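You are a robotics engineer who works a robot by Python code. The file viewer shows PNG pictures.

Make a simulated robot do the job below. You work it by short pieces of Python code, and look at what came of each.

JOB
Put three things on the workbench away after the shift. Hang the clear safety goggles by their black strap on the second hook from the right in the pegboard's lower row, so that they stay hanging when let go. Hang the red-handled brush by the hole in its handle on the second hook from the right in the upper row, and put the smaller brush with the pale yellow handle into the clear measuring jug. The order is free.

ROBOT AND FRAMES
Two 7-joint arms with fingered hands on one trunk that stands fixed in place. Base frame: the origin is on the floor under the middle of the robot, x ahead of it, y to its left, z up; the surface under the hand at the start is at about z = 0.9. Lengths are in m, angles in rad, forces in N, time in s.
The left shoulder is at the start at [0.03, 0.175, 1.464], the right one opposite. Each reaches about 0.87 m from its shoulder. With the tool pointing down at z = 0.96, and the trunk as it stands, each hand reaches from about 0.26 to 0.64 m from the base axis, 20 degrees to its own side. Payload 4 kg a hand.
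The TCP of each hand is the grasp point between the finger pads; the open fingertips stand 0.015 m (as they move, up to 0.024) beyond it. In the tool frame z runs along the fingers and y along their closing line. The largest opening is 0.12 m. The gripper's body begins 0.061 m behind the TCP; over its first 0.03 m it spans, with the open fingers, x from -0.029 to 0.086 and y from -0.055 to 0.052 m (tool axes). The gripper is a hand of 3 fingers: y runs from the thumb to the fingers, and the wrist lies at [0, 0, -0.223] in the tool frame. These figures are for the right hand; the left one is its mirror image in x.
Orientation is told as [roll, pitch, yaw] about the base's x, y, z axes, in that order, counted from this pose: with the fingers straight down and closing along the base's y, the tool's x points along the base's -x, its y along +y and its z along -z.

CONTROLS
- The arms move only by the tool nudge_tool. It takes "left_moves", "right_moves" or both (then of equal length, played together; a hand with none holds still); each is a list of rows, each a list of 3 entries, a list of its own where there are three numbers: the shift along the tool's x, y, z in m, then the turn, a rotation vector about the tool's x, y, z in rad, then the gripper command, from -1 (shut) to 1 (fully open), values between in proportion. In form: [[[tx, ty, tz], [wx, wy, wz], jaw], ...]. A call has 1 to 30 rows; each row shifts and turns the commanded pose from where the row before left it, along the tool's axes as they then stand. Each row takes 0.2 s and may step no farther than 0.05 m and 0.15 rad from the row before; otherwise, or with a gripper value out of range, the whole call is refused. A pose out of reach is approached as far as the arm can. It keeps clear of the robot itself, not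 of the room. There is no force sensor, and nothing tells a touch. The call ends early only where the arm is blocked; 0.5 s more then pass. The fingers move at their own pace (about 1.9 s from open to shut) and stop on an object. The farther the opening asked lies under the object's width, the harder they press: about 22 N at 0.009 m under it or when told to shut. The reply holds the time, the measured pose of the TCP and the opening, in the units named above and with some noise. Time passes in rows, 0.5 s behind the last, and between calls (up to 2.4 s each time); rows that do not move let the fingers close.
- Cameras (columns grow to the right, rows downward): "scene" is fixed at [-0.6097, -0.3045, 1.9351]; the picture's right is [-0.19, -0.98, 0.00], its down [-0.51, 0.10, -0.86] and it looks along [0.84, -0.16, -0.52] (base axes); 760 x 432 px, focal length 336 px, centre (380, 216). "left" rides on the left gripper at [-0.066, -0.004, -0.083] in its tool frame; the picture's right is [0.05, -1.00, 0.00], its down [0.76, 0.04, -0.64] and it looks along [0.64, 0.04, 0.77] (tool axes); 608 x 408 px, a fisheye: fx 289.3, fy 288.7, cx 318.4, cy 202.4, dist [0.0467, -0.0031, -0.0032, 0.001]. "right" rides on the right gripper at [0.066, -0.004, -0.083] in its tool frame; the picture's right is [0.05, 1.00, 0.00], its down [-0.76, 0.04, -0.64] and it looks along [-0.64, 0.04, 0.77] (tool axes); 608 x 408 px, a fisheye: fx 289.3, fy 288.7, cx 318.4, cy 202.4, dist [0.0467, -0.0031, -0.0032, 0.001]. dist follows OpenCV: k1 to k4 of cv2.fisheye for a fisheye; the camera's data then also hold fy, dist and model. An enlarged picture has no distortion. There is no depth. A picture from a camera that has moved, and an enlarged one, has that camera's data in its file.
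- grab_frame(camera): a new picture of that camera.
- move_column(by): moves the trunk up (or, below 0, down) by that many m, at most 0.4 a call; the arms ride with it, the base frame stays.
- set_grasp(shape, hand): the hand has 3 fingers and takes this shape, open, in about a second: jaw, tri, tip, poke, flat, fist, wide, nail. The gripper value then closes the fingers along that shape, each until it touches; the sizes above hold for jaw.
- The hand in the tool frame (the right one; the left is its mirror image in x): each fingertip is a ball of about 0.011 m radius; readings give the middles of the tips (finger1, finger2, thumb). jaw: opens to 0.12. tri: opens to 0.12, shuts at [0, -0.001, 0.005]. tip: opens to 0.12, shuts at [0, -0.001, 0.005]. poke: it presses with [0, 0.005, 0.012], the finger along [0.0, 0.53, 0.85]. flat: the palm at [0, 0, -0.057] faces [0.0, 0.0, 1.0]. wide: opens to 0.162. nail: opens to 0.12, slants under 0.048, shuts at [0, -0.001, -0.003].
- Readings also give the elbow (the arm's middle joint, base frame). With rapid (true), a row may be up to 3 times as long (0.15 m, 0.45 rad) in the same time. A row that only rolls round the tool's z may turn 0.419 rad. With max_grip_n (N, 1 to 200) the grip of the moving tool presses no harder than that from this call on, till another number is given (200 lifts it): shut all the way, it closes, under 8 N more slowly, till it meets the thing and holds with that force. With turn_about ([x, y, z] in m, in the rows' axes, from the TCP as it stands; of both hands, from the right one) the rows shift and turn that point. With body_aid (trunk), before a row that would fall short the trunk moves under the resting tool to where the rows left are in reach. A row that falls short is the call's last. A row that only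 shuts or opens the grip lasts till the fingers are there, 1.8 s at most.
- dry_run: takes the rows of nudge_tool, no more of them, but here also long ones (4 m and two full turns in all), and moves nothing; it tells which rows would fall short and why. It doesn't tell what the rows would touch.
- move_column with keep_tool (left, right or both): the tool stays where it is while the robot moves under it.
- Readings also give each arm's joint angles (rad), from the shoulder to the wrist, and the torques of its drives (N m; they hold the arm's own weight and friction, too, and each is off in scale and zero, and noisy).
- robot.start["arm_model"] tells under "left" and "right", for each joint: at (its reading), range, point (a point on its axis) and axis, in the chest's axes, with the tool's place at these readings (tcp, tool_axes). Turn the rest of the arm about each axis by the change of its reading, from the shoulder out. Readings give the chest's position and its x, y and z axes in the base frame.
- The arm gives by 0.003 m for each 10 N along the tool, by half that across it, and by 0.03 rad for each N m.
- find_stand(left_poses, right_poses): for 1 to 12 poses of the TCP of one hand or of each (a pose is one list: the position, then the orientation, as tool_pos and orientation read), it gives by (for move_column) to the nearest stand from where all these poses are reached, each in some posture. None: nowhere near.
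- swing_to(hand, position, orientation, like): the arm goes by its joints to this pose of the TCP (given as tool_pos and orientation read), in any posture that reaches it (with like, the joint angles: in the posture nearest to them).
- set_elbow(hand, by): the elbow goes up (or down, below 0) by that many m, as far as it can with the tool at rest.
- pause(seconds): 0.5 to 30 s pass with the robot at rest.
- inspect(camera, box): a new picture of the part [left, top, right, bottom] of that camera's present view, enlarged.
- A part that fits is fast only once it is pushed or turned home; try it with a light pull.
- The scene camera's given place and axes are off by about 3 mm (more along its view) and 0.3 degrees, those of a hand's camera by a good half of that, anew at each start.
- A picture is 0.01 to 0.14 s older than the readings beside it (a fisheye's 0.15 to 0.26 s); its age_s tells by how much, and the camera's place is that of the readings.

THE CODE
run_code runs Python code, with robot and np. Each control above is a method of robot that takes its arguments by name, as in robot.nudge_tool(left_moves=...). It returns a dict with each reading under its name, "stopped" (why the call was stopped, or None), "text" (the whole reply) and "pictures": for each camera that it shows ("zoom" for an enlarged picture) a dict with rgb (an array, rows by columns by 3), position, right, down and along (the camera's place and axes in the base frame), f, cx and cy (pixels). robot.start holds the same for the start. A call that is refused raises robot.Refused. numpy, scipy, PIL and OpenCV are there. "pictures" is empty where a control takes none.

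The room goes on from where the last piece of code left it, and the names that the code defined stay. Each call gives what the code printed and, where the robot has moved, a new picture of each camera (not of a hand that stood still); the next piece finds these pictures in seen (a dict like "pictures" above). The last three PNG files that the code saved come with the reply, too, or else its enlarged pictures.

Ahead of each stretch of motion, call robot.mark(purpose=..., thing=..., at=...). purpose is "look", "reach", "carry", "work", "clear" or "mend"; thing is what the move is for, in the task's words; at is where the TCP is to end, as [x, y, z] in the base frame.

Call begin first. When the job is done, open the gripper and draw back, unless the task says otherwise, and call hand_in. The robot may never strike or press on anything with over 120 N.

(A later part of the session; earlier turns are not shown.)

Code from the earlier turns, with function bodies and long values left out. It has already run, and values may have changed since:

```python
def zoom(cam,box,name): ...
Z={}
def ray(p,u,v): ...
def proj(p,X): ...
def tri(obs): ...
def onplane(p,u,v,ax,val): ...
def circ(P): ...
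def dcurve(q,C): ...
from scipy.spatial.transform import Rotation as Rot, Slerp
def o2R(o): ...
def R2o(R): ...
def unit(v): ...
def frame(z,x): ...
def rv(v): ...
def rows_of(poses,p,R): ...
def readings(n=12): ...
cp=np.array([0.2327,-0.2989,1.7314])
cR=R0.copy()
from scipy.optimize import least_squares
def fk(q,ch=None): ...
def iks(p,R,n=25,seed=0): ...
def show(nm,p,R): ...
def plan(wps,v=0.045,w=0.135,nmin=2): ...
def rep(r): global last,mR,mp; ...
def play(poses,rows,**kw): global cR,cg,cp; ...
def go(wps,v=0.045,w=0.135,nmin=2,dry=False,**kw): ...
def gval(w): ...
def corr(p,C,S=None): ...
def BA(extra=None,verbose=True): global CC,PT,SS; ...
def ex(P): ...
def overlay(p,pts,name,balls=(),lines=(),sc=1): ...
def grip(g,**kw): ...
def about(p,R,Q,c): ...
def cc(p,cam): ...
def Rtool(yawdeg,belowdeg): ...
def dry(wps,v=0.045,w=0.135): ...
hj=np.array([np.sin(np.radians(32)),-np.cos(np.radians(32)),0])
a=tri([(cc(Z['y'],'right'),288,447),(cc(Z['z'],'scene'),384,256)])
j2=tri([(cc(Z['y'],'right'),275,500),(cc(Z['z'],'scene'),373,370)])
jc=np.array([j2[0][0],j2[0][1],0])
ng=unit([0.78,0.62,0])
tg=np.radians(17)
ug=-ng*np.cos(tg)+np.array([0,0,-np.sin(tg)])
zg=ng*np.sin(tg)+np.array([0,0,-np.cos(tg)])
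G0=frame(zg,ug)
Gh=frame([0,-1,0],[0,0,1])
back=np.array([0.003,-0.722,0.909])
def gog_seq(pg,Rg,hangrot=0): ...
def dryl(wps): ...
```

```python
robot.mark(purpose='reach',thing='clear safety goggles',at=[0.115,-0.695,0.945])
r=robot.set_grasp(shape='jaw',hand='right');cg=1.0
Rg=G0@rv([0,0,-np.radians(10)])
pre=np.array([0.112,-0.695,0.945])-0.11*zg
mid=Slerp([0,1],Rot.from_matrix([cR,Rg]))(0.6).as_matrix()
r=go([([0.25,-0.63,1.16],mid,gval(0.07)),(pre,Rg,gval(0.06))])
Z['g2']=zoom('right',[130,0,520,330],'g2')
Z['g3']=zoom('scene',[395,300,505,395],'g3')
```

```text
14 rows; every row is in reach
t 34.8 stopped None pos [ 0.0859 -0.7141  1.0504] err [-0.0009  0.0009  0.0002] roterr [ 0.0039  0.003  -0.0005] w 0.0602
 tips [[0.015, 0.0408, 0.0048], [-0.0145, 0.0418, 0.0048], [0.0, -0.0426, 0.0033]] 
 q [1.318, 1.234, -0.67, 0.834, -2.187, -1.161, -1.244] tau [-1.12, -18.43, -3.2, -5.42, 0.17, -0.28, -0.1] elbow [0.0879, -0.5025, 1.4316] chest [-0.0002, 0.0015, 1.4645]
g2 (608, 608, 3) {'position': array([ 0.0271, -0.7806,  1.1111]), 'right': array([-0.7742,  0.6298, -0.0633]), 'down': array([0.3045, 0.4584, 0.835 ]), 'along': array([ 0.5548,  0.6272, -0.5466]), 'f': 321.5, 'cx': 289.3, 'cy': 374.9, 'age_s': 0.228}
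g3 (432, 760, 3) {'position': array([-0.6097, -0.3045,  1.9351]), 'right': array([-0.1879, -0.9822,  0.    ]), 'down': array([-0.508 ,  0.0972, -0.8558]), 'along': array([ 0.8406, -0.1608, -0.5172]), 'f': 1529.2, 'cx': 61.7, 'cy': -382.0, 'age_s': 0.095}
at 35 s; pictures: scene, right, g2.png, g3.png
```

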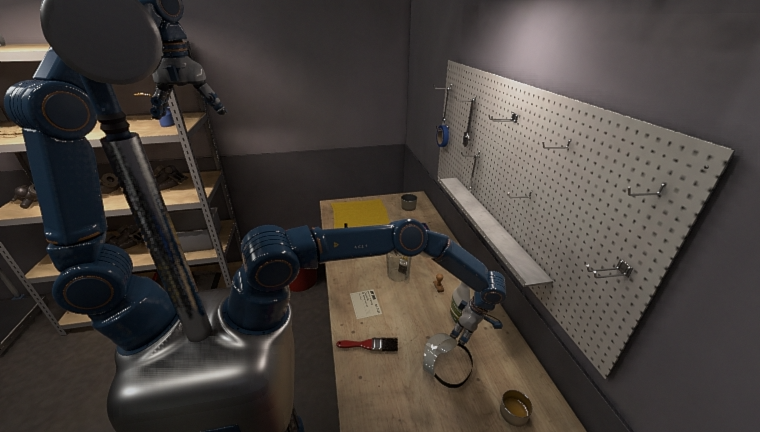

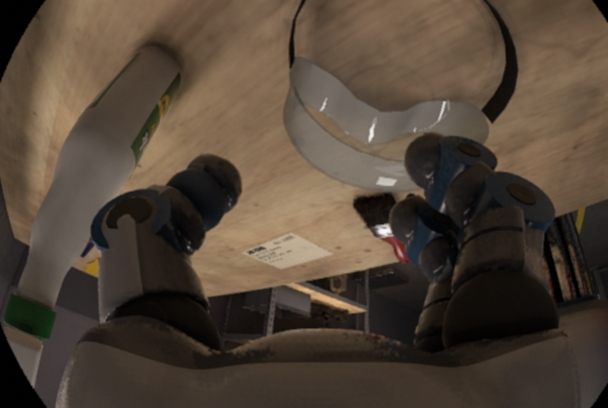

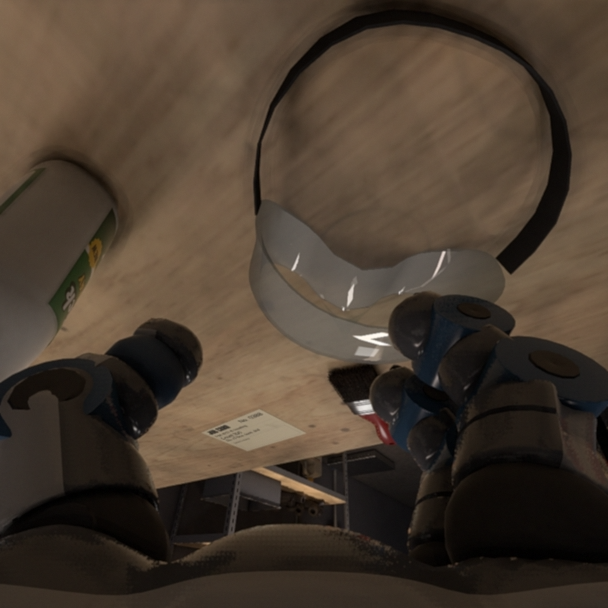

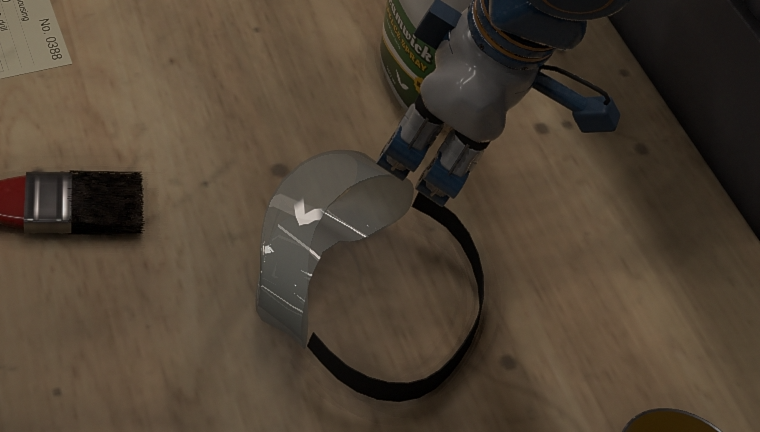

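```python
Z['g4']=zoom('right',[260,20,440,200],'g4')
G2=cc(Z['g2'],'right');D=cc(Z['d'],'scene');M=cc(Z['m'],'left');T=cc(Z['t'],'right');G1=cc(Z['g1'],'right')
def curve_match(pa,pts,pb,C,z0=0.895,z1=1.0):
    out=[]
    for u,v in pts:
        zs=np.arange(z0,z1,0.0005)
        e=[dcurve(proj(pb,onplane(pa,u,v,2,z)),np.array(C,float)) for z in zs]
        out.append(onplane(pa,u,v,2,zs[np.argmin(e)]));print((u,v),out[-1],round(min(e),1))
    return np.array(out)
print('B top',tri([(G2,511,274),(D,281,313),(T,347,92)]),'B bot',tri([(G2,496,258),(D,290,297)]))
print('A top',tri([(G2,256,214),(D,433,105),(G1,135,86)]),'A bot',tri([(G2,261,204),(D,424,124),(G1,196,95)]))
topg=[(256,214),(255,160),(266,110),(290,68),(320,38),(355,16),(395,9),(435,14),(475,27),(515,52),(548,87),(567,125),(572,165),(562,212),(538,245),(511,274)]
print('strap edge')
curve_match(D,[(470,122),(500,160),(518,215),(521,255),(505,315),(475,360),(440,383),(400,391),(355,381),(315,355)],G2,topg)
```

```text
g4 (608, 608, 3) {'position': array([ 0.0271, -0.7806,  1.1111]), 'right': array([-0.7742,  0.6298, -0.0633]), 'down': array([0.3045, 0.4584, 0.835 ]), 'along': array([ 0.5548,  0.6272, -0.5466]), 'f': 807.6, 'cx': 192.9, 'cy': 614.7, 'age_s': 0.228}
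B top (array([ 0.0125, -0.5994,  0.9381]), [0.0033, 0.0045, 0.0044]) B bot (array([ 0.0167, -0.609 ,  0.9348]), [0.0006, 0.0006])
A top (array([ 0.115 , -0.7205,  0.9357]), [0.0007, 0.0078, 0.0073]) A bot (array([ 0.1039, -0.7204,  0.9407]), [0.0044, 0.0034, 0.0026])
strap edge
(470, 122) [ 0.0937 -0.7403  0.947 ] 0.4
(500, 160) [ 0.0756 -0.7522  0.9345] 0.3
(518, 215) [ 0.0493 -0.7532  0.9215] 0.0
(521, 255) [ 0.0039 -0.7292  0.9565] 0.0
(505, 315) [ 0.0102 -0.7321  0.895 ] 14.1
(475, 360) [-0.0112 -0.7056  0.895 ] 12.0
(440, 383) [-0.0204 -0.682   0.896 ] 0.0
(400, 391) [-0.0283 -0.655   0.9095] 0.2
(355, 381) [-0.0257 -0.6302  0.9215] 0.1
(315, 355) [-0.0139 -0.6119  0.931 ] 0.0
at 35 s; pictures: g4.png
```

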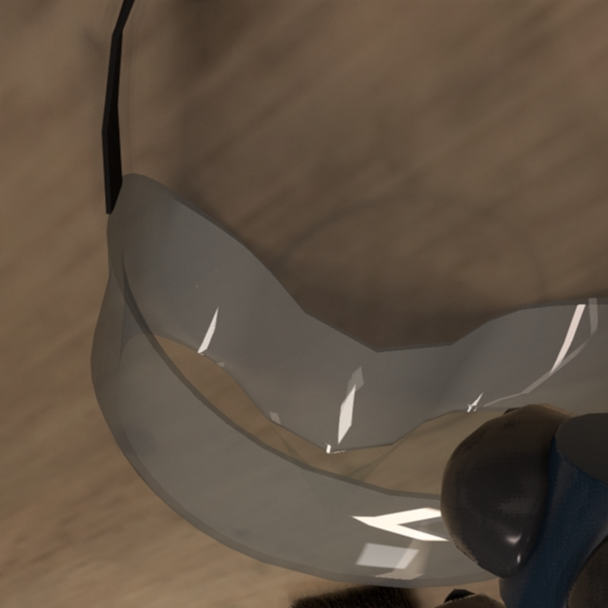

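```python
G4=cc(Z['g4'],'right')
Z['d2']=zoom('scene',[440,335,490,375],'d2')
# fit: strap centre line = ellipse arc in a tilted plane, band of width w; compare with dark pixels
from scipy import ndimage as ndi
def dark(p,box,thr):
    g=p['rgb'].astype(float).mean(2);m=np.zeros(g.shape,bool);l,t,r_,b=box;m[t:b,l:r_]=g[t:b,l:r_]<thr
    lab,n=ndi.label(ndi.binary_closing(m,iterations=2));sz=ndi.sum(m,lab,range(1,n+1));return np.isin(lab,1+np.where(sz>300)[0])
views=[(G2,dark(G2,(245,0,590,280),26)),(D,dark(D,(270,95,535,400),28)),(M,dark(M,(95,235,410,470),30)),(T,dark(T,(180,5,355,245),30)),(G1,dark(G1,(125,50,360,490),32))]
def band(x,n=40):
    c=x[0:3];B=G0@rv(x[3:6]);a,b,w,t0=x[6:10]
    t=np.linspace(-t0,t0,n);L=c+np.outer(a*np.cos(t),B[:,0])+np.outer(b*np.sin(t),B[:,1])
    return L-w/2*B[:,2],L+w/2*B[:,2],B
def projn(p,X):
    d=X-p['position'];return np.c_[p['cx']+p['f']*(d@p['right'])/(d@p['along']),p['cy']+p['f']*(d@p['down'])/(d@p['along'])]
sd=[ndi.distance_transform_edt(~m)-ndi.distance_transform_edt(m) for p,m in views]
def f(x):
    U,L,B=band(x);r=[]
    for (p,m),s in zip(views[:4],sd):
        for E in (U,L):
            q=projn(p,E[1:-1]);r+=list(ndi.map_coordinates(s,[q[:,1],q[:,0]],order=1,mode='nearest'))
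        q=projn(p,(U+L)[1:-1]/2);wd=np.linalg.norm(projn(p,U)-projn(p,L),axis=1)
        r+=list(np.maximum(0,ndi.map_coordinates(s,[q[:,1],q[:,0]],order=1,mode='nearest')))
    r+=list((projn(D,U[[0,-1]])-[[433,105],[290,297]]).ravel()*2)+list((projn(D,L[[0,-1]])-[[424,124],[281,313]]).ravel()*2)
    return np.array(r)
s=least_squares(f,np.r_[0.058,-0.663,0.935,0,0,0,0.085,0.075,0.018,1.55],x_scale=[.001]*3+[.02]*3+[.001]*3+[.02],loss='soft_l1')
xs=s.x;print(xs,s.cost,len(s.fun));U,L,BG=band(xs);print(BG);print(((U+L)/2)[[0,3,6,10,19,20,39]])
overlay(G2,[],'o1',lines=[U,L]);overlay(D,[],'o2',lines=[U,L]);overlay(M,[],'o3',lines=[U,L])
```

```text
d2 (432, 760, 3) {'position': array([-0.6097, -0.3045,  1.9351]), 'right': array([-0.1879, -0.9822,  0.    ]), 'down': array([-0.508 ,  0.0972, -0.8558]), 'along': array([ 0.8406, -0.1608, -0.5172]), 'f': 3631.8, 'cx': -538.0, 'cy': -1285.2, 'age_s': 0.095}
[ 0.0474 -0.6773  0.9366  0.0568 -0.0147  0.0045  0.0659  0.0787  0.0001
  1.8169] 765.4871800028858 464
[[-0.7477 -0.6046  0.2747]
 [-0.5891  0.7948  0.1458]
 [-0.3065 -0.0528 -0.9504]]
[[ 0.1056 -0.7285  0.9455]
 [ 0.0934 -0.7411  0.94  ]
 [ 0.0775 -0.7487  0.9343]
 [ 0.0531 -0.7503  0.927 ]
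 [ 0.0004 -0.719   0.9166]
 [-0.004  -0.7132  0.9162]
 [ 0.0133 -0.6072  0.9374]]
at 35 s; pictures: o1.png, o2.png, o3.png
```

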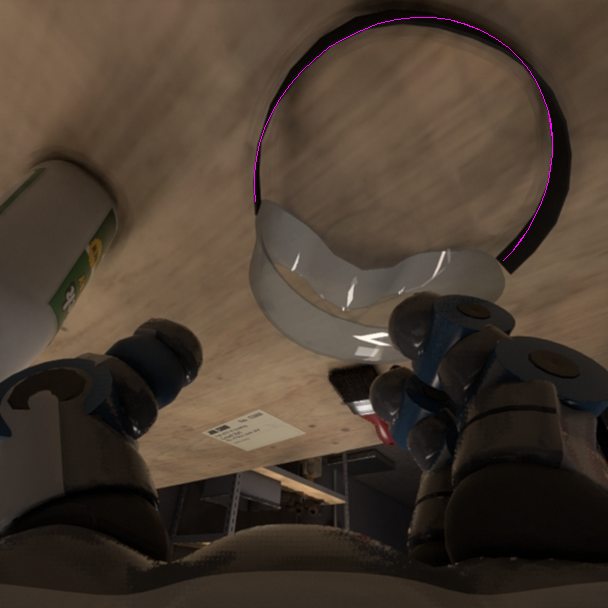

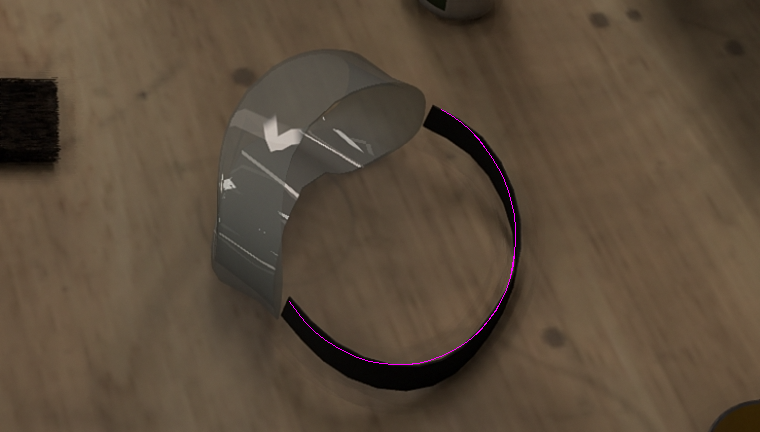

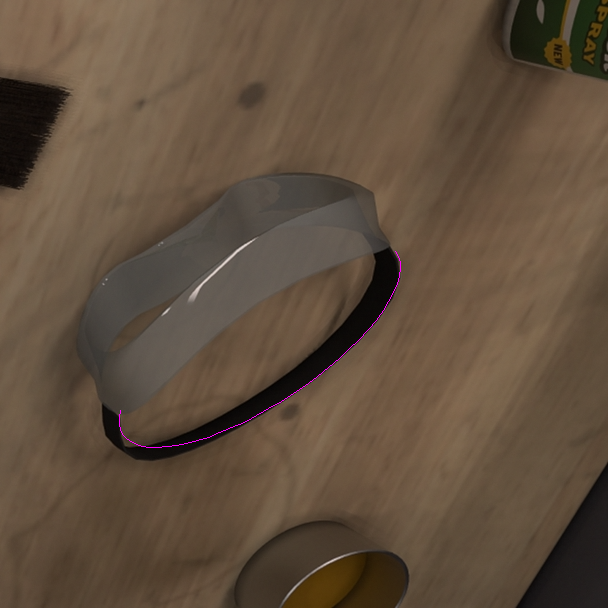

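```python
from scipy.spatial import cKDTree
bd=[]
for p,m in views[:4]:
    e=m&~ndi.binary_erosion(m);yy,xx=np.nonzero(e);bd.append(np.c_[xx,yy][::6]+0.5)
def f2(x):
    U,L,B=band(x,300);r=list(f(x))
    for (p,m),b in zip(views[:4],bd):
        E=np.r_[projn(p,U),projn(p,L)];r+=list(cKDTree(E).query(b)[0])
    return np.array(r)
s=least_squares(f2,np.r_[0.052,-0.675,0.928,0,0,0,0.07,0.078,0.02,1.75],x_scale=[.001]*3+[.02]*3+[.001]*3+[.02],loss='soft_l1',diff_step=None)
xs=s.x;print(xs,s.cost,len(s.fun));U,L,BG=band(xs);print(BG);print(((U+L)/2)[[0,2,4,6,10,19,20,39]])
overlay(G2,[],'o1',lines=[U,L]);overlay(D,[],'o2',lines=[U,L]);overlay(M,[],'o3',lines=[U,L])
```

```text
[ 0.0441 -0.6779  0.9297 -0.0061 -0.0158  0.0124  0.0614  0.0811  0.0154
  1.9415] 2065.1634786376976 1048
[[-0.7526 -0.6144  0.237 ]
 [-0.5823  0.789   0.1961]
 [-0.3074  0.0096 -0.9515]]
[[ 0.1073 -0.7246  0.9358]
 [ 0.1011 -0.7348  0.9322]
 [ 0.0926 -0.7428  0.9284]
 [ 0.0823 -0.7483  0.9247]
 [ 0.0574 -0.7507  0.918 ]
 [ 0.0004 -0.7168  0.9108]
 [-0.0046 -0.7104  0.9109]
 [ 0.0144 -0.6052  0.9373]]
at 35 s; pictures: o1.png, o2.png, o3.png
```

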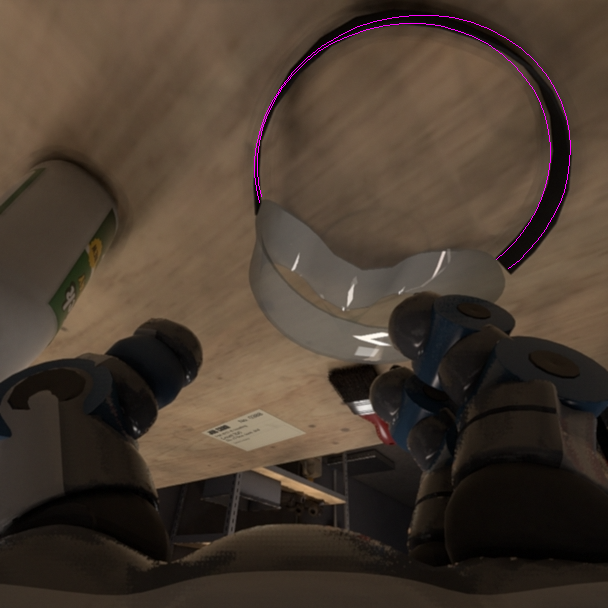

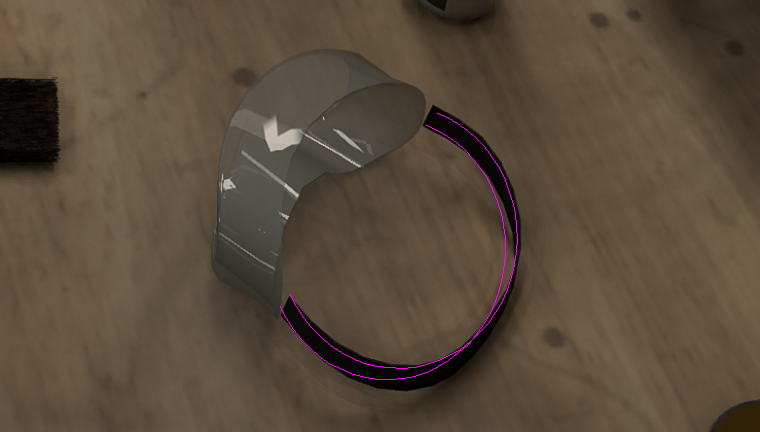

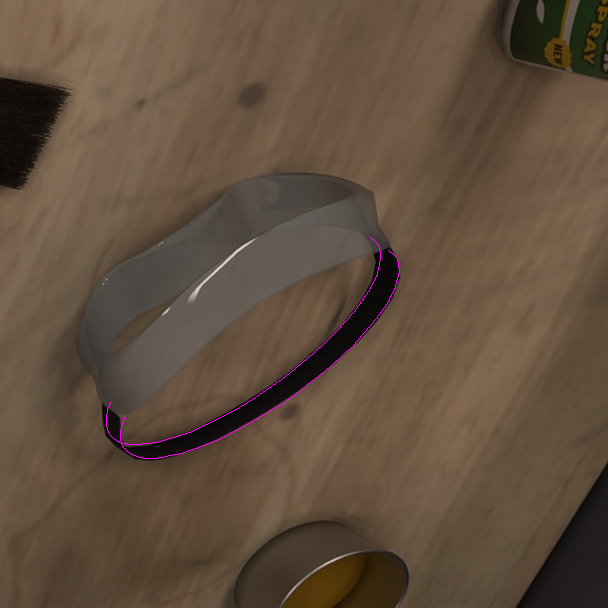

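```python
U,L,BG=band(xs,400);Cn=((U+L)/2)[::-1];sl=np.r_[0,np.cumsum(np.linalg.norm(np.diff(Cn,axis=0),axis=1))]
at=lambda d:Cn[np.searchsorted(sl,d)]
for d in [0,0.005,0.01,0.02,0.03]:print(d,at(d))
back=Cn[200];print('back',back)
gp=at(0.006);xg=unit(at(0.016)-at(0.0));print(xg)
xg=unit([-0.94,-0.16,-0.30])
Rg=frame(BG[:,2]-(BG[:,2]@xg)*xg,xg);print(Rg)
pg=gp-0.005*Rg[:,2]+0.001*Rg[:,1]
tp=[pg+Rg@np.array(t) for t in [[0.015,0.010,0.007],[-0.015,0.010,0.007],[0,-0.013,0.003]]]
for nm,p in (('o1',G2),('o2',D),('o3',T)):overlay(p,tp,nm,[(t,0.011) for t in tp],sc=1 if nm!='o3' else 2)
G0=BG.copy()
print(pg,dryl(gog_seq(pg,Rg)))
```

```text
0 [ 0.0144 -0.6052  0.9373]
0.005 [ 0.0091 -0.6064  0.9357]
0.01 [ 0.0047 -0.6079  0.9343]
0.02 [-0.0034 -0.6122  0.9314]
0.03 [-0.0108 -0.6184  0.9283]
back [-0.0019 -0.714   0.9108]
[-0.9048 -0.3123 -0.2897]
[[-0.9404 -0.2113  0.2666]
 [-0.1601  0.9664  0.2012]
 [-0.3001  0.1465 -0.9426]]
[ 0.007  -0.6066  0.9404] every row is in reach
at 35 s; pictures: scene, o1.png, o2.png, o3.png
```

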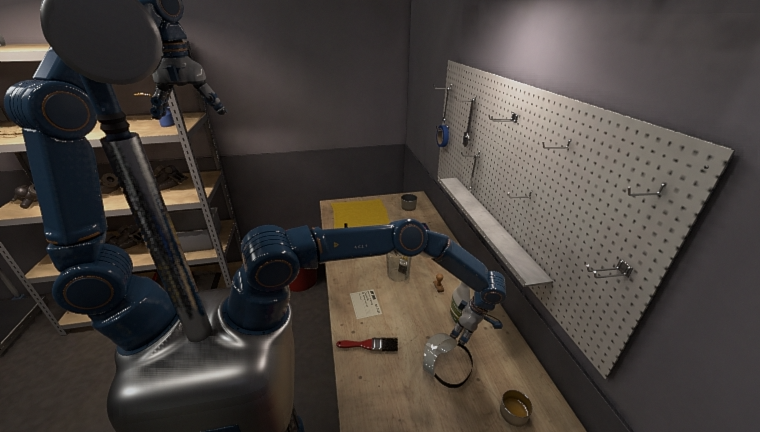

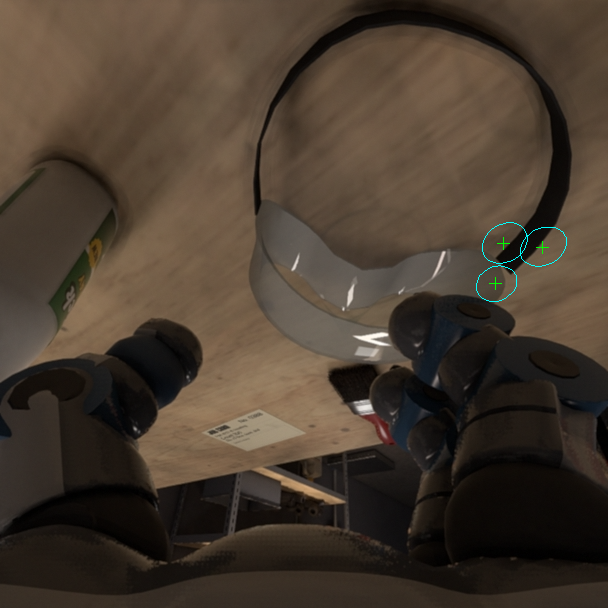

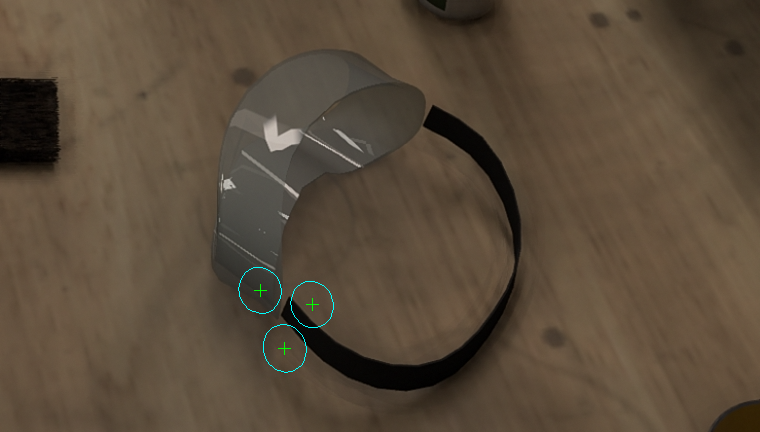

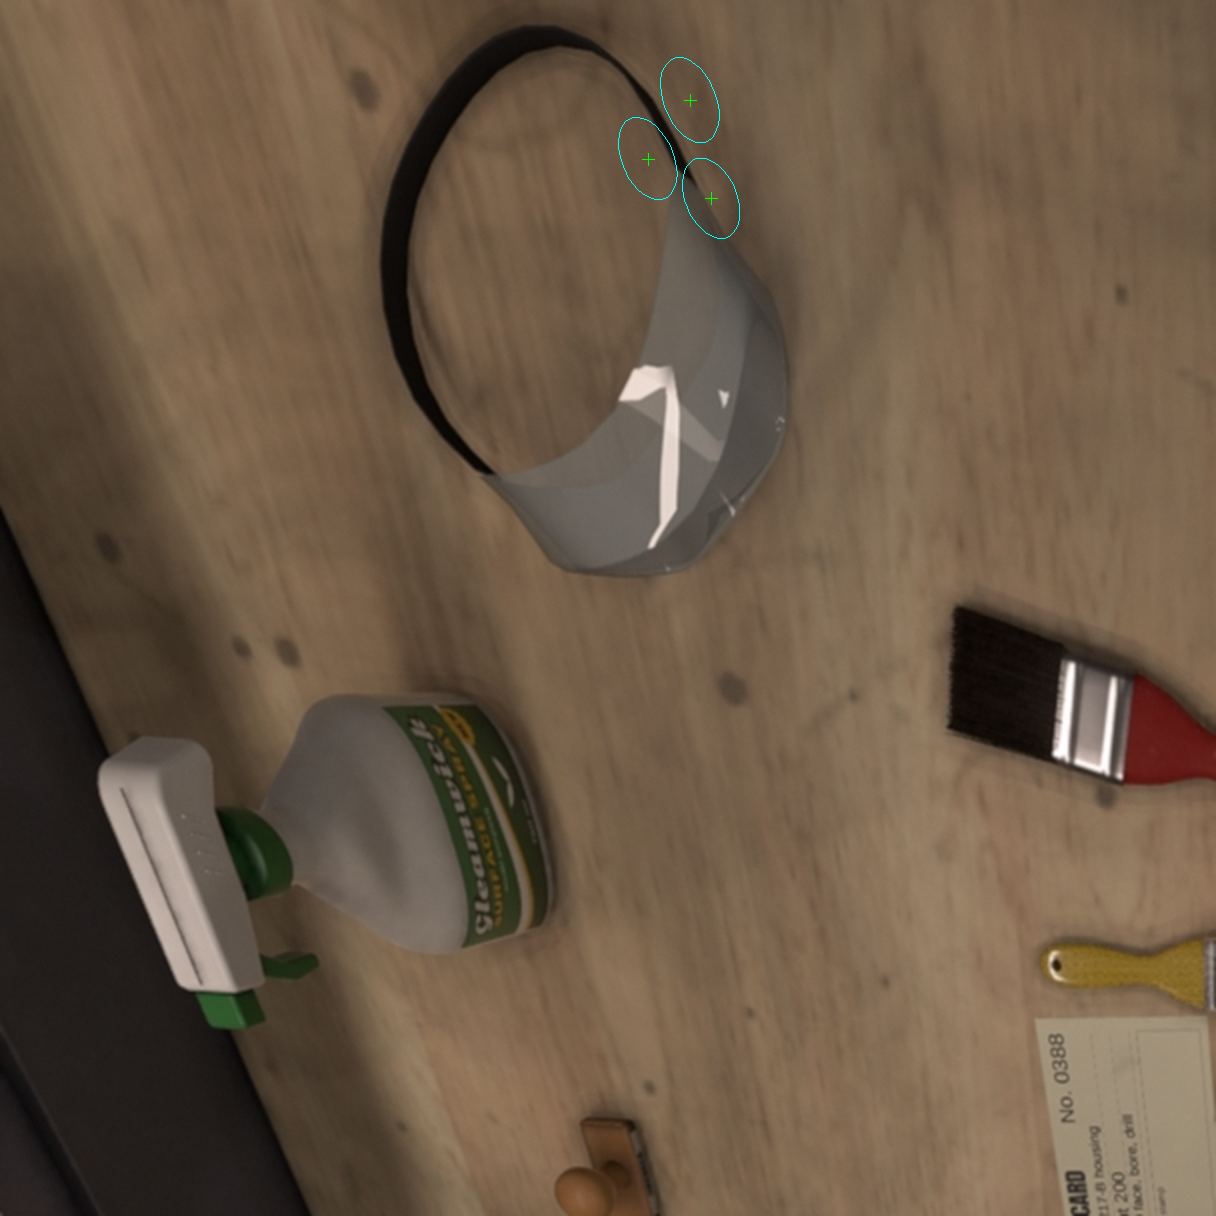

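```python
xg=unit([-0.88,-0.38,-0.29]);Rg=frame(BG[:,2]-(BG[:,2]@xg)*xg,xg)
gp=at(0.006)+[0,0.001,-0.001]
pg=gp-0.005*Rg[:,2]+0.001*Rg[:,1]
robot.mark(purpose='reach',thing='clear safety goggles',at=pg.tolist())
r=go([(pg-0.065*Rg[:,2]+[0.005,-0.006,0],Rg,gval(0.042)),(pg,Rg,gval(0.042))],v=0.025,w=0.1,max_grip_n=200)
Z['g5']=zoom('right',[180,0,470,300],'g5')
Z['g6']=zoom('scene',[400,325,480,395],'g6')
```

```text
12 rows; every row is in reach
t 37.7 stopped None pos [ 0.0063 -0.6051  0.9398] err [-0.0007  0.0005  0.0004] roterr [0.0022 0.0018 0.0002] w 0.0415
 tips [[0.0141, 0.0305, 0.0036], [-0.0143, 0.0319, 0.0047], [-0.0007, -0.0326, 0.0032]] 
 q [1.386, 1.33, -0.606, 1.185, -1.976, -0.901, -1.269] tau [-0.15, -15.16, -3.44, -2.97, 0.06, -0.31, -0.05] elbow [0.0704, -0.5016, 1.4003] chest [-0.0006, 0.0013, 1.4645]
g5 (608, 608, 3) {'position': array([-0.0694, -0.6506,  0.9992]), 'right': array([-0.4654,  0.8824,  0.0691]), 'down': array([0.5074, 0.2021, 0.8376]), 'along': array([ 0.7252,  0.425 , -0.5417]), 'f': 470.9, 'cx': 287.2, 'cy': 428.1, 'age_s': 0.217}
g6 (432, 760, 3) {'position': array([-0.6097, -0.3045,  1.9351]), 'right': array([-0.1879, -0.9822,  0.    ]), 'down': array([-0.508 ,  0.0972, -0.8558]), 'along': array([ 0.8406, -0.1608, -0.5172]), 'f': 2075.3, 'cx': 9.7, 'cy': -672.7, 'age_s': 0.084}
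at 38 s; pictures: scene, right, g5.png, g6.png
```

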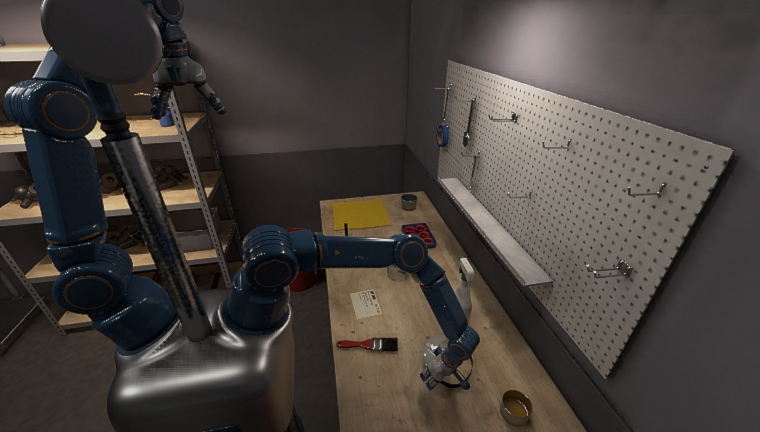

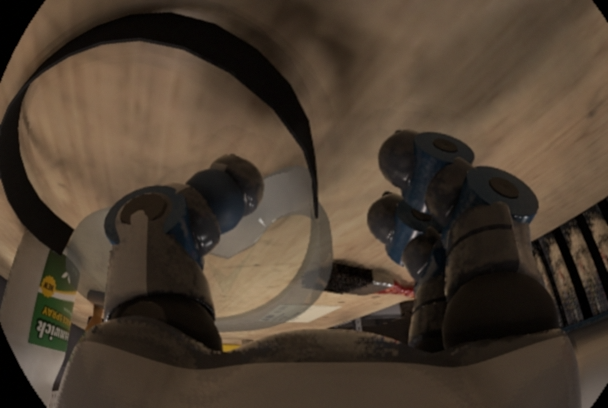

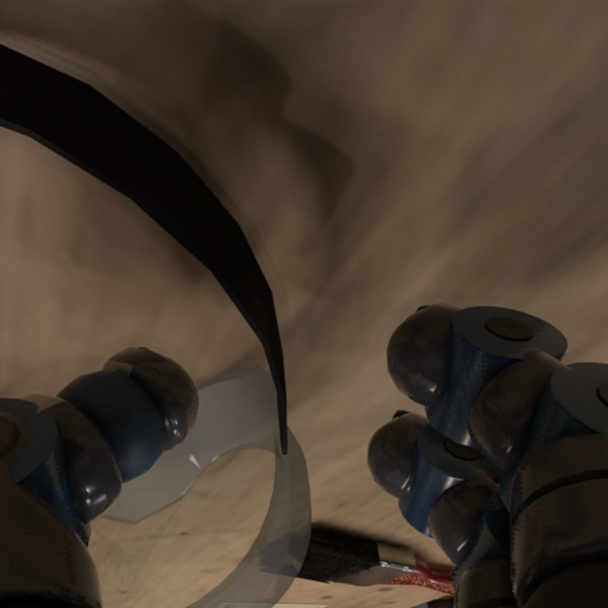

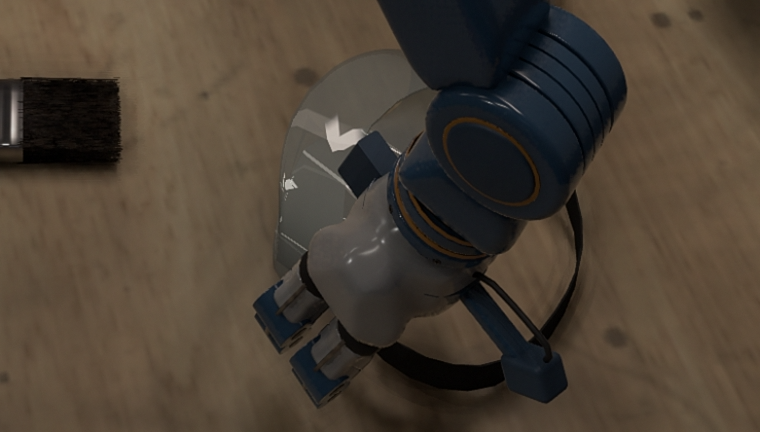

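```python
G5=cc(Z['g5'],'right')
X=tri([(G5,284,454),(D,290,297),(G2,511,274)]);print(X,mR.T@(X[0]-mp))
Xt=mR.T@(X[0]-mp)
if abs(Xt[2]+0.004)<0.004:
    r=grip(-1)
    Z['g5']=zoom('right',[180,0,470,300],'g5')
    Z['g6']=zoom('scene',[400,325,480,395],'g6')
```

```text
(array([ 0.0114, -0.6047,  0.9462]), [0.0003, 0.0013, 0.0015]) [-0.0065 -0.0012 -0.0049]
t 40.1 stopped None pos [ 0.0064 -0.6038  0.9388] err [-0.0006  0.0018 -0.0006] roterr [0.0018 0.0027 0.0022] w 0.0001
 tips [[0.0145, 0.0085, 0.0074], [-0.0154, 0.0062, 0.0067], [0.0003, -0.012, 0.0029]] 
 q [1.386, 1.332, -0.606, 1.183, -1.976, -0.901, -1.267] tau [-0.27, -16.39, -3.98, -2.34, 0.02, -0.47, -0.08] elbow [0.0697, -0.5001, 1.3991] chest [-0.0006, 0.0013, 1.4645]
g5 (608, 608, 3) {'position': array([-0.0695, -0.6493,  0.9997]), 'right': array([-0.466 ,  0.8821,  0.0692]), 'down': array([0.5071, 0.2021, 0.8379]), 'along': array([ 0.7251,  0.4255, -0.5415]), 'f': 470.9, 'cx': 287.2, 'cy': 428.1, 'age_s': 0.224}
g6 (432, 760, 3) {'position': array([-0.6097, -0.3045,  1.9351]), 'right': array([-0.1879, -0.9822,  0.    ]), 'down': array([-0.508 ,  0.0972, -0.8558]), 'along': array([ 0.8406, -0.1608, -0.5172]), 'f': 2075.3, 'cx': 9.7, 'cy': -672.7, 'age_s': 0.091}
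at 40 s; pictures: scene, right, g5.png, g6.png
```

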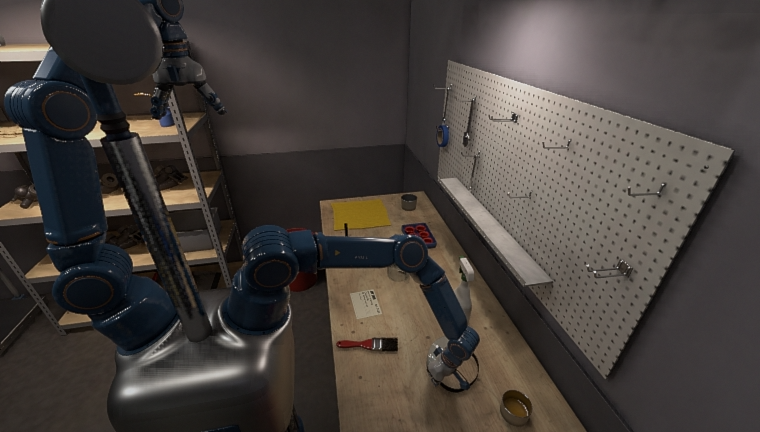

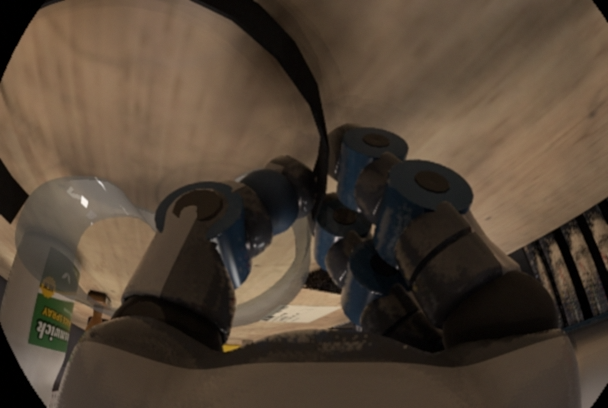

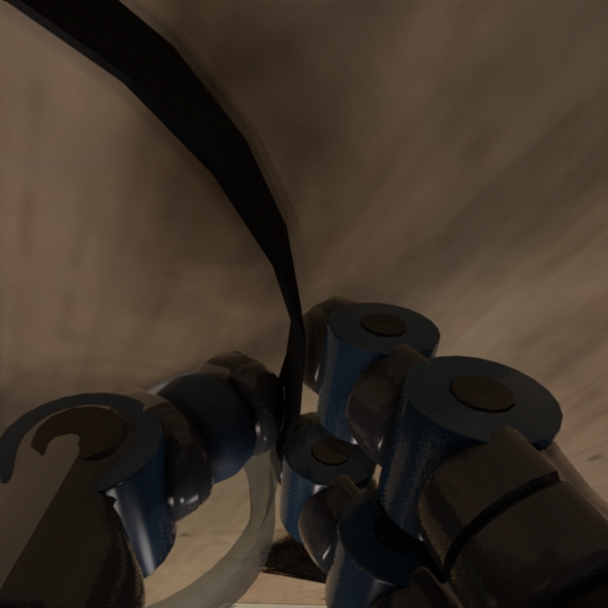

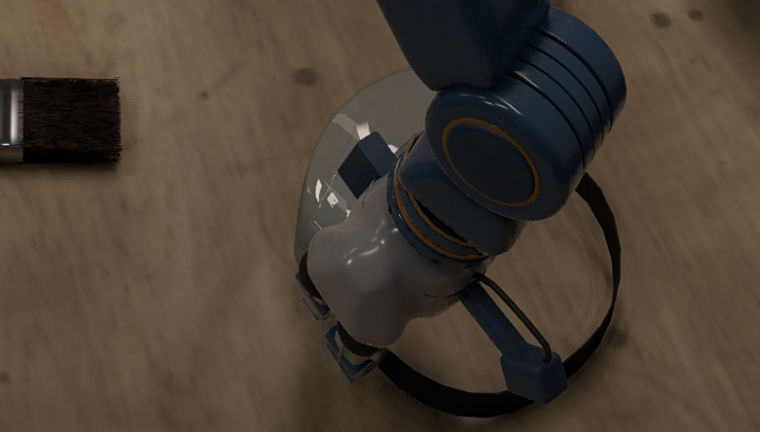

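```python
robot.mark(purpose='carry',thing='clear safety goggles',at=[0.18,-0.925,1.33])
r=go([(cp+[0,0,0.06],cR,-1)],v=0.015)
Z['g5']=zoom('right',[60,0,420,330],'g5')
Z['g6']=zoom('scene',[400,305,510,400],'g6')
```

```text
5 rows; every row is in reach
t 41.6 stopped None pos [ 0.007  -0.6049  1.0003] err [0.     0.0007 0.0009] roterr [0.0036 0.0057 0.002 ] w 0.0001
 tips [[0.015, 0.0081, 0.0067], [-0.0154, 0.0062, 0.0067], [0.0003, -0.012, 0.0029]] 
 q [1.332, 1.166, -0.641, 1.37, -1.997, -0.922, -1.311] tau [0.02, -15.8, -4.27, -3.22, -0.11, -0.72, -0.06] elbow [0.0843, -0.5062, 1.4551] chest [-0.0006, 0.0012, 1.4645]
g5 (608, 608, 3) {'position': array([-0.0689, -0.6513,  1.0601]), 'right': array([-0.465 ,  0.8824,  0.0715]), 'down': array([0.5089, 0.2003, 0.8372]), 'along': array([ 0.7245,  0.4258, -0.5422]), 'f': 317.4, 'cx': 471.6, 'cy': 388.6, 'age_s': 0.235}
g6 (432, 760, 3) {'position': array([-0.6097, -0.3045,  1.9351]), 'right': array([-0.1879, -0.9822,  0.    ]), 'down': array([-0.508 ,  0.0972, -0.8558]), 'along': array([ 0.8406, -0.1608, -0.5172]), 'f': 1529.2, 'cx': 38.9, 'cy': -404.7, 'age_s': 0.102}
at 42 s; pictures: scene, right, g5.png, g6.png
```

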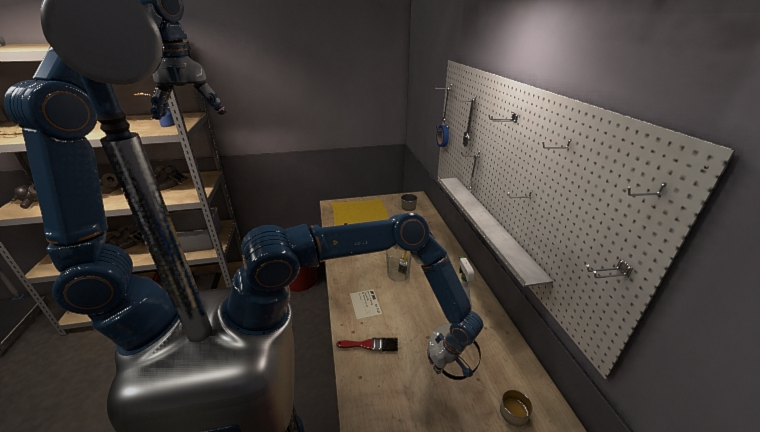

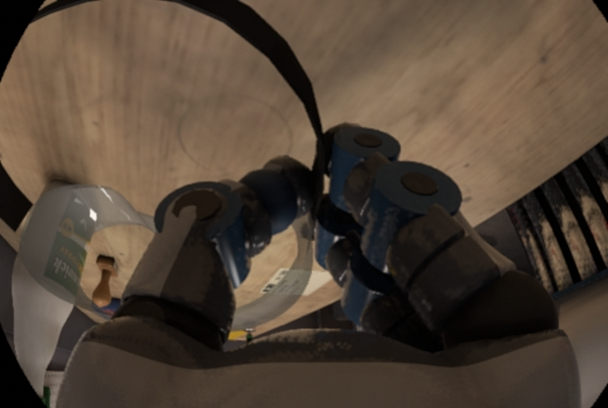

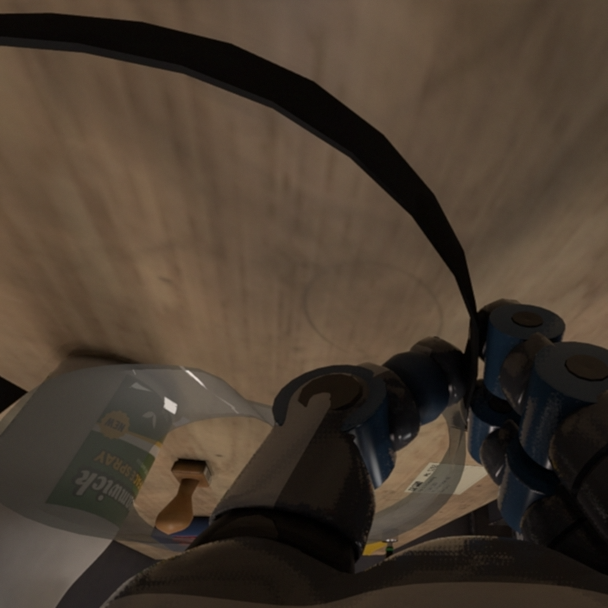

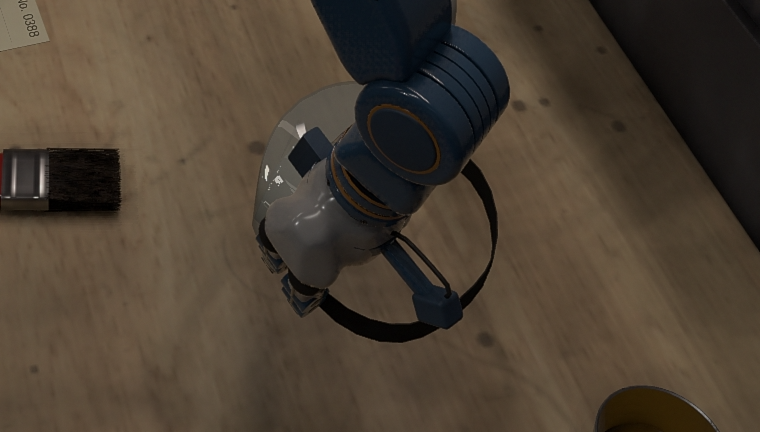

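```python
shape=xs[6:10].copy();shape[2]=0.017
def bandp(c,B,n=300):
    a,b,w,t0=shape;t=np.linspace(-t0,t0,n);L=c+np.outer(a*np.cos(t),B[:,0])+np.outer(b*np.sin(t),B[:,1])
    return L-w/2*B[:,2],L+w/2*B[:,2]
def fitloop(vs,c0,B0):
    def g(x):
        c=c0+x[:3];B=B0@rv(x[3:]);U,L=bandp(c,B);r=[]
        for p,pts in vs:
            E=np.r_[projn(p,U),projn(p,L)] if p.get('model')!='fisheye' else np.array([proj(p,X) for X in np.r_[U[::2],L[::2]]])
            sc=np.linalg.norm(c-p['position'])/p['f']/0.001
            r+=list(cKDTree(E).query(pts)[0]*sc)
        e=mR.T@((U[-1]+L[-1])/2-mp);r+=list((e-[-0.0065,-0.002,0.004])/0.0005)
        return np.array(r)
    s=least_squares(g,np.zeros(6),x_scale=[.001]*3+[.02]*3,loss='soft_l1');print('fit',s.cost,len(s.fun),s.x)
    return c0+s.x[:3],B0@rv(s.x[3:])
G5=cc(Z['g5'],'right');G6=cc(Z['g6'],'scene')
p5=np.array([(0,15),(60,13),(145,20),(232,42),(315,81),(385,135),(437,195),(465,255),(0,46),(90,53),(185,73),(275,108),(352,158),(410,213),(452,272),(0,376),(26,392)],float)
p6=np.array([(472,160),(488,185),(497,215),(496,250),(483,285),(465,308),(415,338),(385,342),(355,333),(328,312),(335,298),(360,315),(390,323),(465,177),(480,200),(490,230)],float)
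Q=rv([0,0,np.radians(13)]);c0=mp+Q@(xs[:3]-pg);B0=Q@BG
cL,BL=fitloop([(G5,p5),(G6,p6)],c0,B0)
U,L=bandp(cL,BL);overlay(G5,[],'o1',lines=[U,L]);overlay(G6,[],'o2',lines=[U,L])
cT=mR.T@(cL-mp);BT=mR.T@BL;print(cT,BT)
```

```text
fit 123.25516910205745 36 [-0.0307 -0.0181  0.0023  0.0626  0.3035  0.1201]
[ 0.0135 -0.0821 -0.0039] [[ 0.9021  0.34    0.2659]
 [-0.3202  0.9402 -0.1157]
 [-0.2894  0.0192  0.957 ]]
at 42 s; pictures: o1.png, o2.png
```

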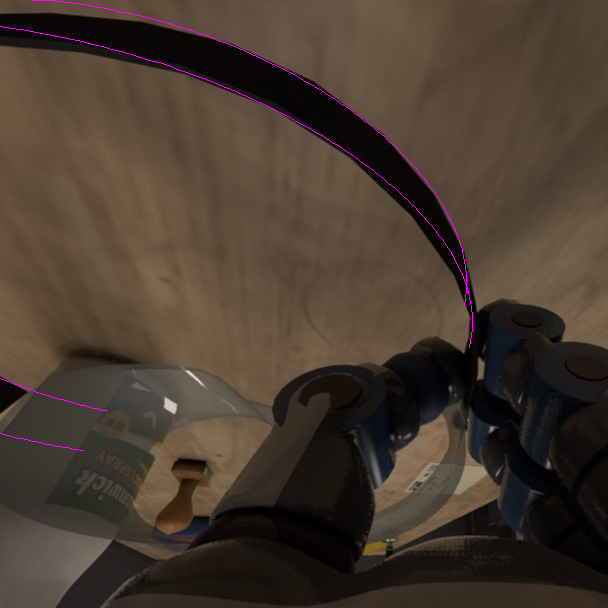

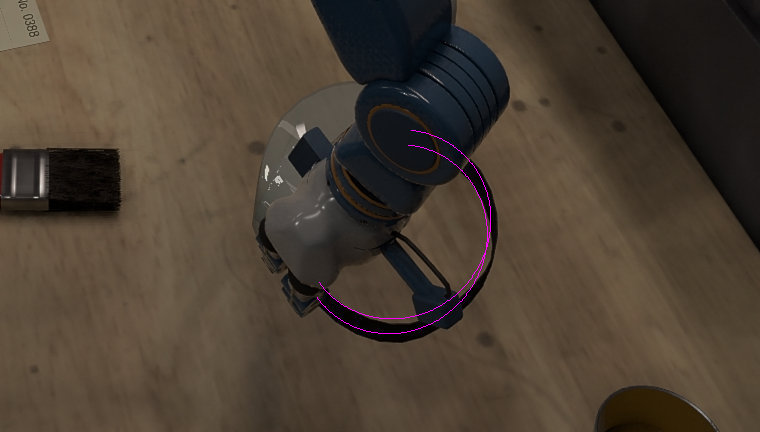

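```python
for ang in [-20,-12]:
    Q=rv([0,0,np.radians(ang)]);c0=mp+Q@(xs[:3]-pg);B0=Q@BG
    cL,BL=fitloop([(G5,p5),(G6,p6)],c0,B0)
    cT=mR.T@(cL-mp);BT=mR.T@BL;print(cT,BT)
U,L=bandp(cL,BL);overlay(G5,[],'o1',lines=[U,L]);overlay(G6,[],'o2',lines=[U,L])
print(mR.T@((U[-1]+L[-1])/2-mp))
```

```text
fit 94.29624901301062 36 [ 0.0086  0.0025  0.0022 -0.0274  0.1075 -0.1024]
[ 0.0153 -0.079  -0.004 ] [[ 0.9964  0.0073  0.0841]
 [-0.0006  0.9968 -0.0798]
 [-0.0844  0.0795  0.9933]]
fit 93.01587043038306 36 [-0.0027  0.0006  0.0027  0.0108  0.1171  0.0299]
[ 0.0153 -0.0787 -0.0045] [[ 0.9954  0.0101  0.0948]
 [-0.0023  0.9966 -0.0826]
 [-0.0953  0.082   0.9921]]
[-0.0061 -0.0033  0.0038]
at 42 s; pictures: o1.png, o2.png
```

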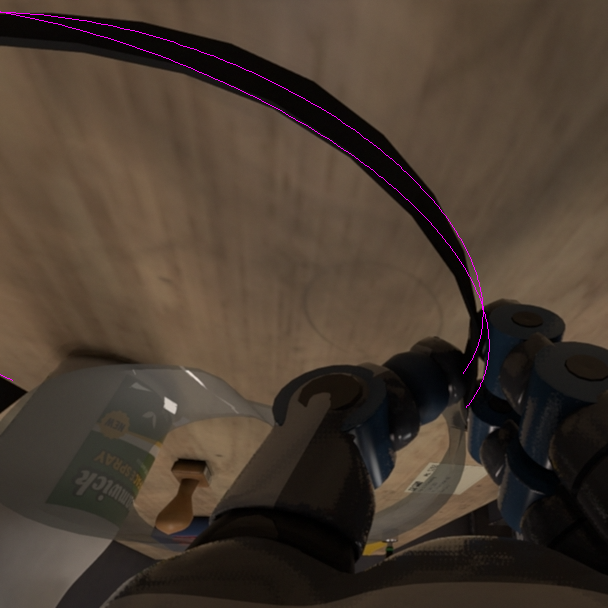

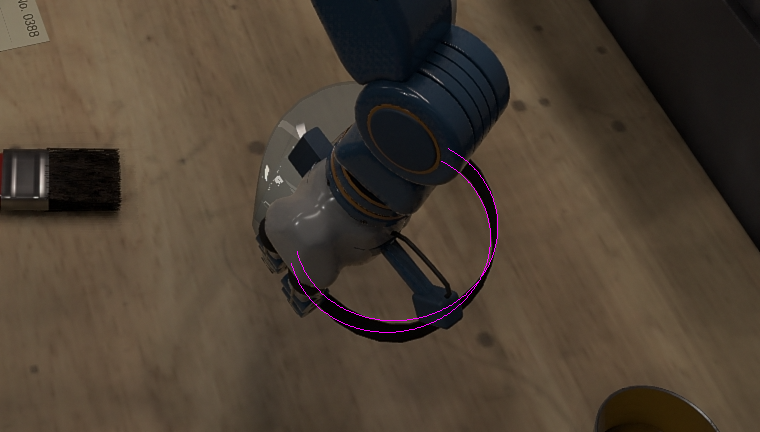

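```python
backT=np.array([0.078,-0.079,-0.010])
b13=np.radians(13);Rgh=frame([0,-np.cos(b13),-np.sin(b13)],[0,0,1])
def tcp_for(Xw,R,Xt): return np.array(Xw,float)-R@Xt
sl_=Slerp([0,1],Rot.from_matrix([cR,Rgh]))
pre=tcp_for([0.26,-0.825,1.472],Rgh,backT);fin=tcp_for([0.26,-0.928,1.425],Rgh,backT);print(pre,fin)
wps=[([0.025,-0.62,1.20],sl_(0.4).as_matrix(),-1),([0.11,-0.72,1.36],sl_(0.82).as_matrix(),-1),(pre,Rgh,-1)]
print(dry(wps+[(fin+[0,0,0.047],Rgh,-1),(fin,Rgh,-1)]))
robot.mark(purpose='carry',thing='clear safety goggles',at=fin.tolist())
r=go(wps,v=0.035,w=0.11)
Z['g6']=zoom('scene',[440,140,580,250],'g6')
```

```text
[ 0.181  -0.8172  1.3937] [ 0.181  -0.9202  1.3467]
(23, 'every row is in reach')
19 rows; every row is in reach
t 46.3 stopped None pos [ 0.1801 -0.8173  1.3936] err [-0.0009 -0.0001 -0.0001] roterr [ 0.0039  0.0041 -0.0003] w 0.0007
 tips [[0.0154, 0.0073, 0.0069], [-0.0136, 0.0105, 0.0074], [0.0001, -0.011, 0.0019]] 
 q [0.407, 1.606, -1.984, 1.815, -0.393, -0.696, -2.642] tau [-3.49, -14.04, -11.41, 2.32, 0.7, 0.91, -0.06] elbow [0.3226, -0.3274, 1.4118] chest [-0.0003, 0.0011, 1.4639]
g6 (432, 760, 3) {'position': array([-0.6097, -0.3045,  1.9351]), 'right': array([-0.1879, -0.9822,  0.    ]), 'down': array([-0.508 ,  0.0972, -0.8558]), 'along': array([ 0.8406, -0.1608, -0.5172]), 'f': 1320.7, 'cx': -130.5, 'cy': 298.5, 'age_s': 0.071}
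at 46 s; pictures: scene, right, g6.png
```

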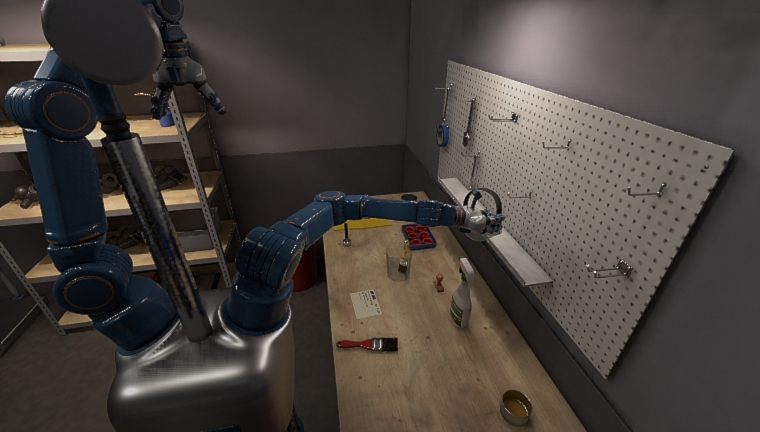

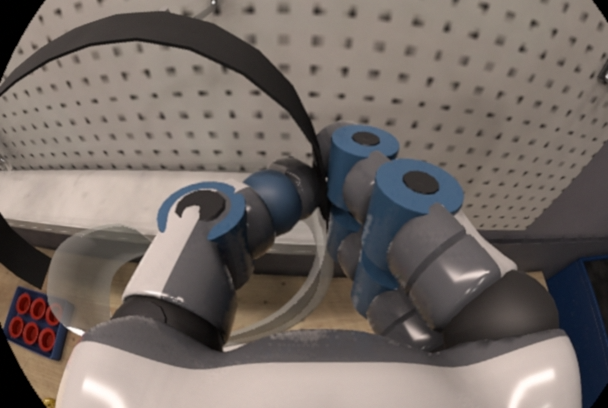

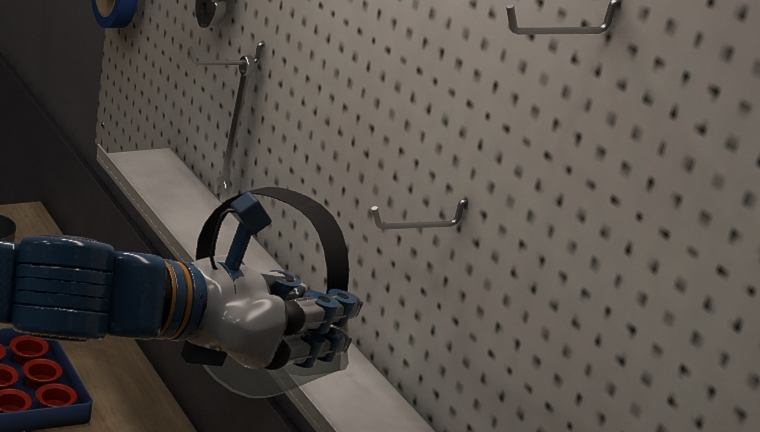

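```python
Z['g7']=zoom('right',[30,0,400,20],'g7')
Z['g8']=zoom('scene',[455,175,545,245],'g8')
Z['g9']=zoom('right',[140,0,250,20],'g9')
```

```text
g7 (608, 608, 3) {'position': array([ 0.1831, -0.7524,  1.4747]), 'right': array([-0.9983, -0.0117,  0.0577]), 'down': array([-0.0439,  0.8013, -0.5966]), 'along': array([-0.0392, -0.5981, -0.8004]), 'f': 244.8, 'cx': 524.7, 'cy': 524.7, 'age_s': 0.236}
g8 (432, 760, 3) {'position': array([-0.6097, -0.3045,  1.9351]), 'right': array([-0.1879, -0.9822,  0.    ]), 'down': array([-0.508 ,  0.0972, -0.8558]), 'along': array([ 0.8406, -0.1608, -0.5172]), 'f': 2075.3, 'cx': -360.6, 'cy': 253.0, 'age_s': 0.071}
g9 (608, 608, 3) {'position': array([ 0.1831, -0.7524,  1.4747]), 'right': array([-0.9983, -0.0117,  0.0577]), 'down': array([-0.0439,  0.8013, -0.5966]), 'along': array([-0.0392, -0.5981, -0.8004]), 'f': 1079.2, 'cx': 902.4, 'cy': 1210.2, 'age_s': 0.236}
at 46 s; pictures: g7.png, g8.png, g9.png
```

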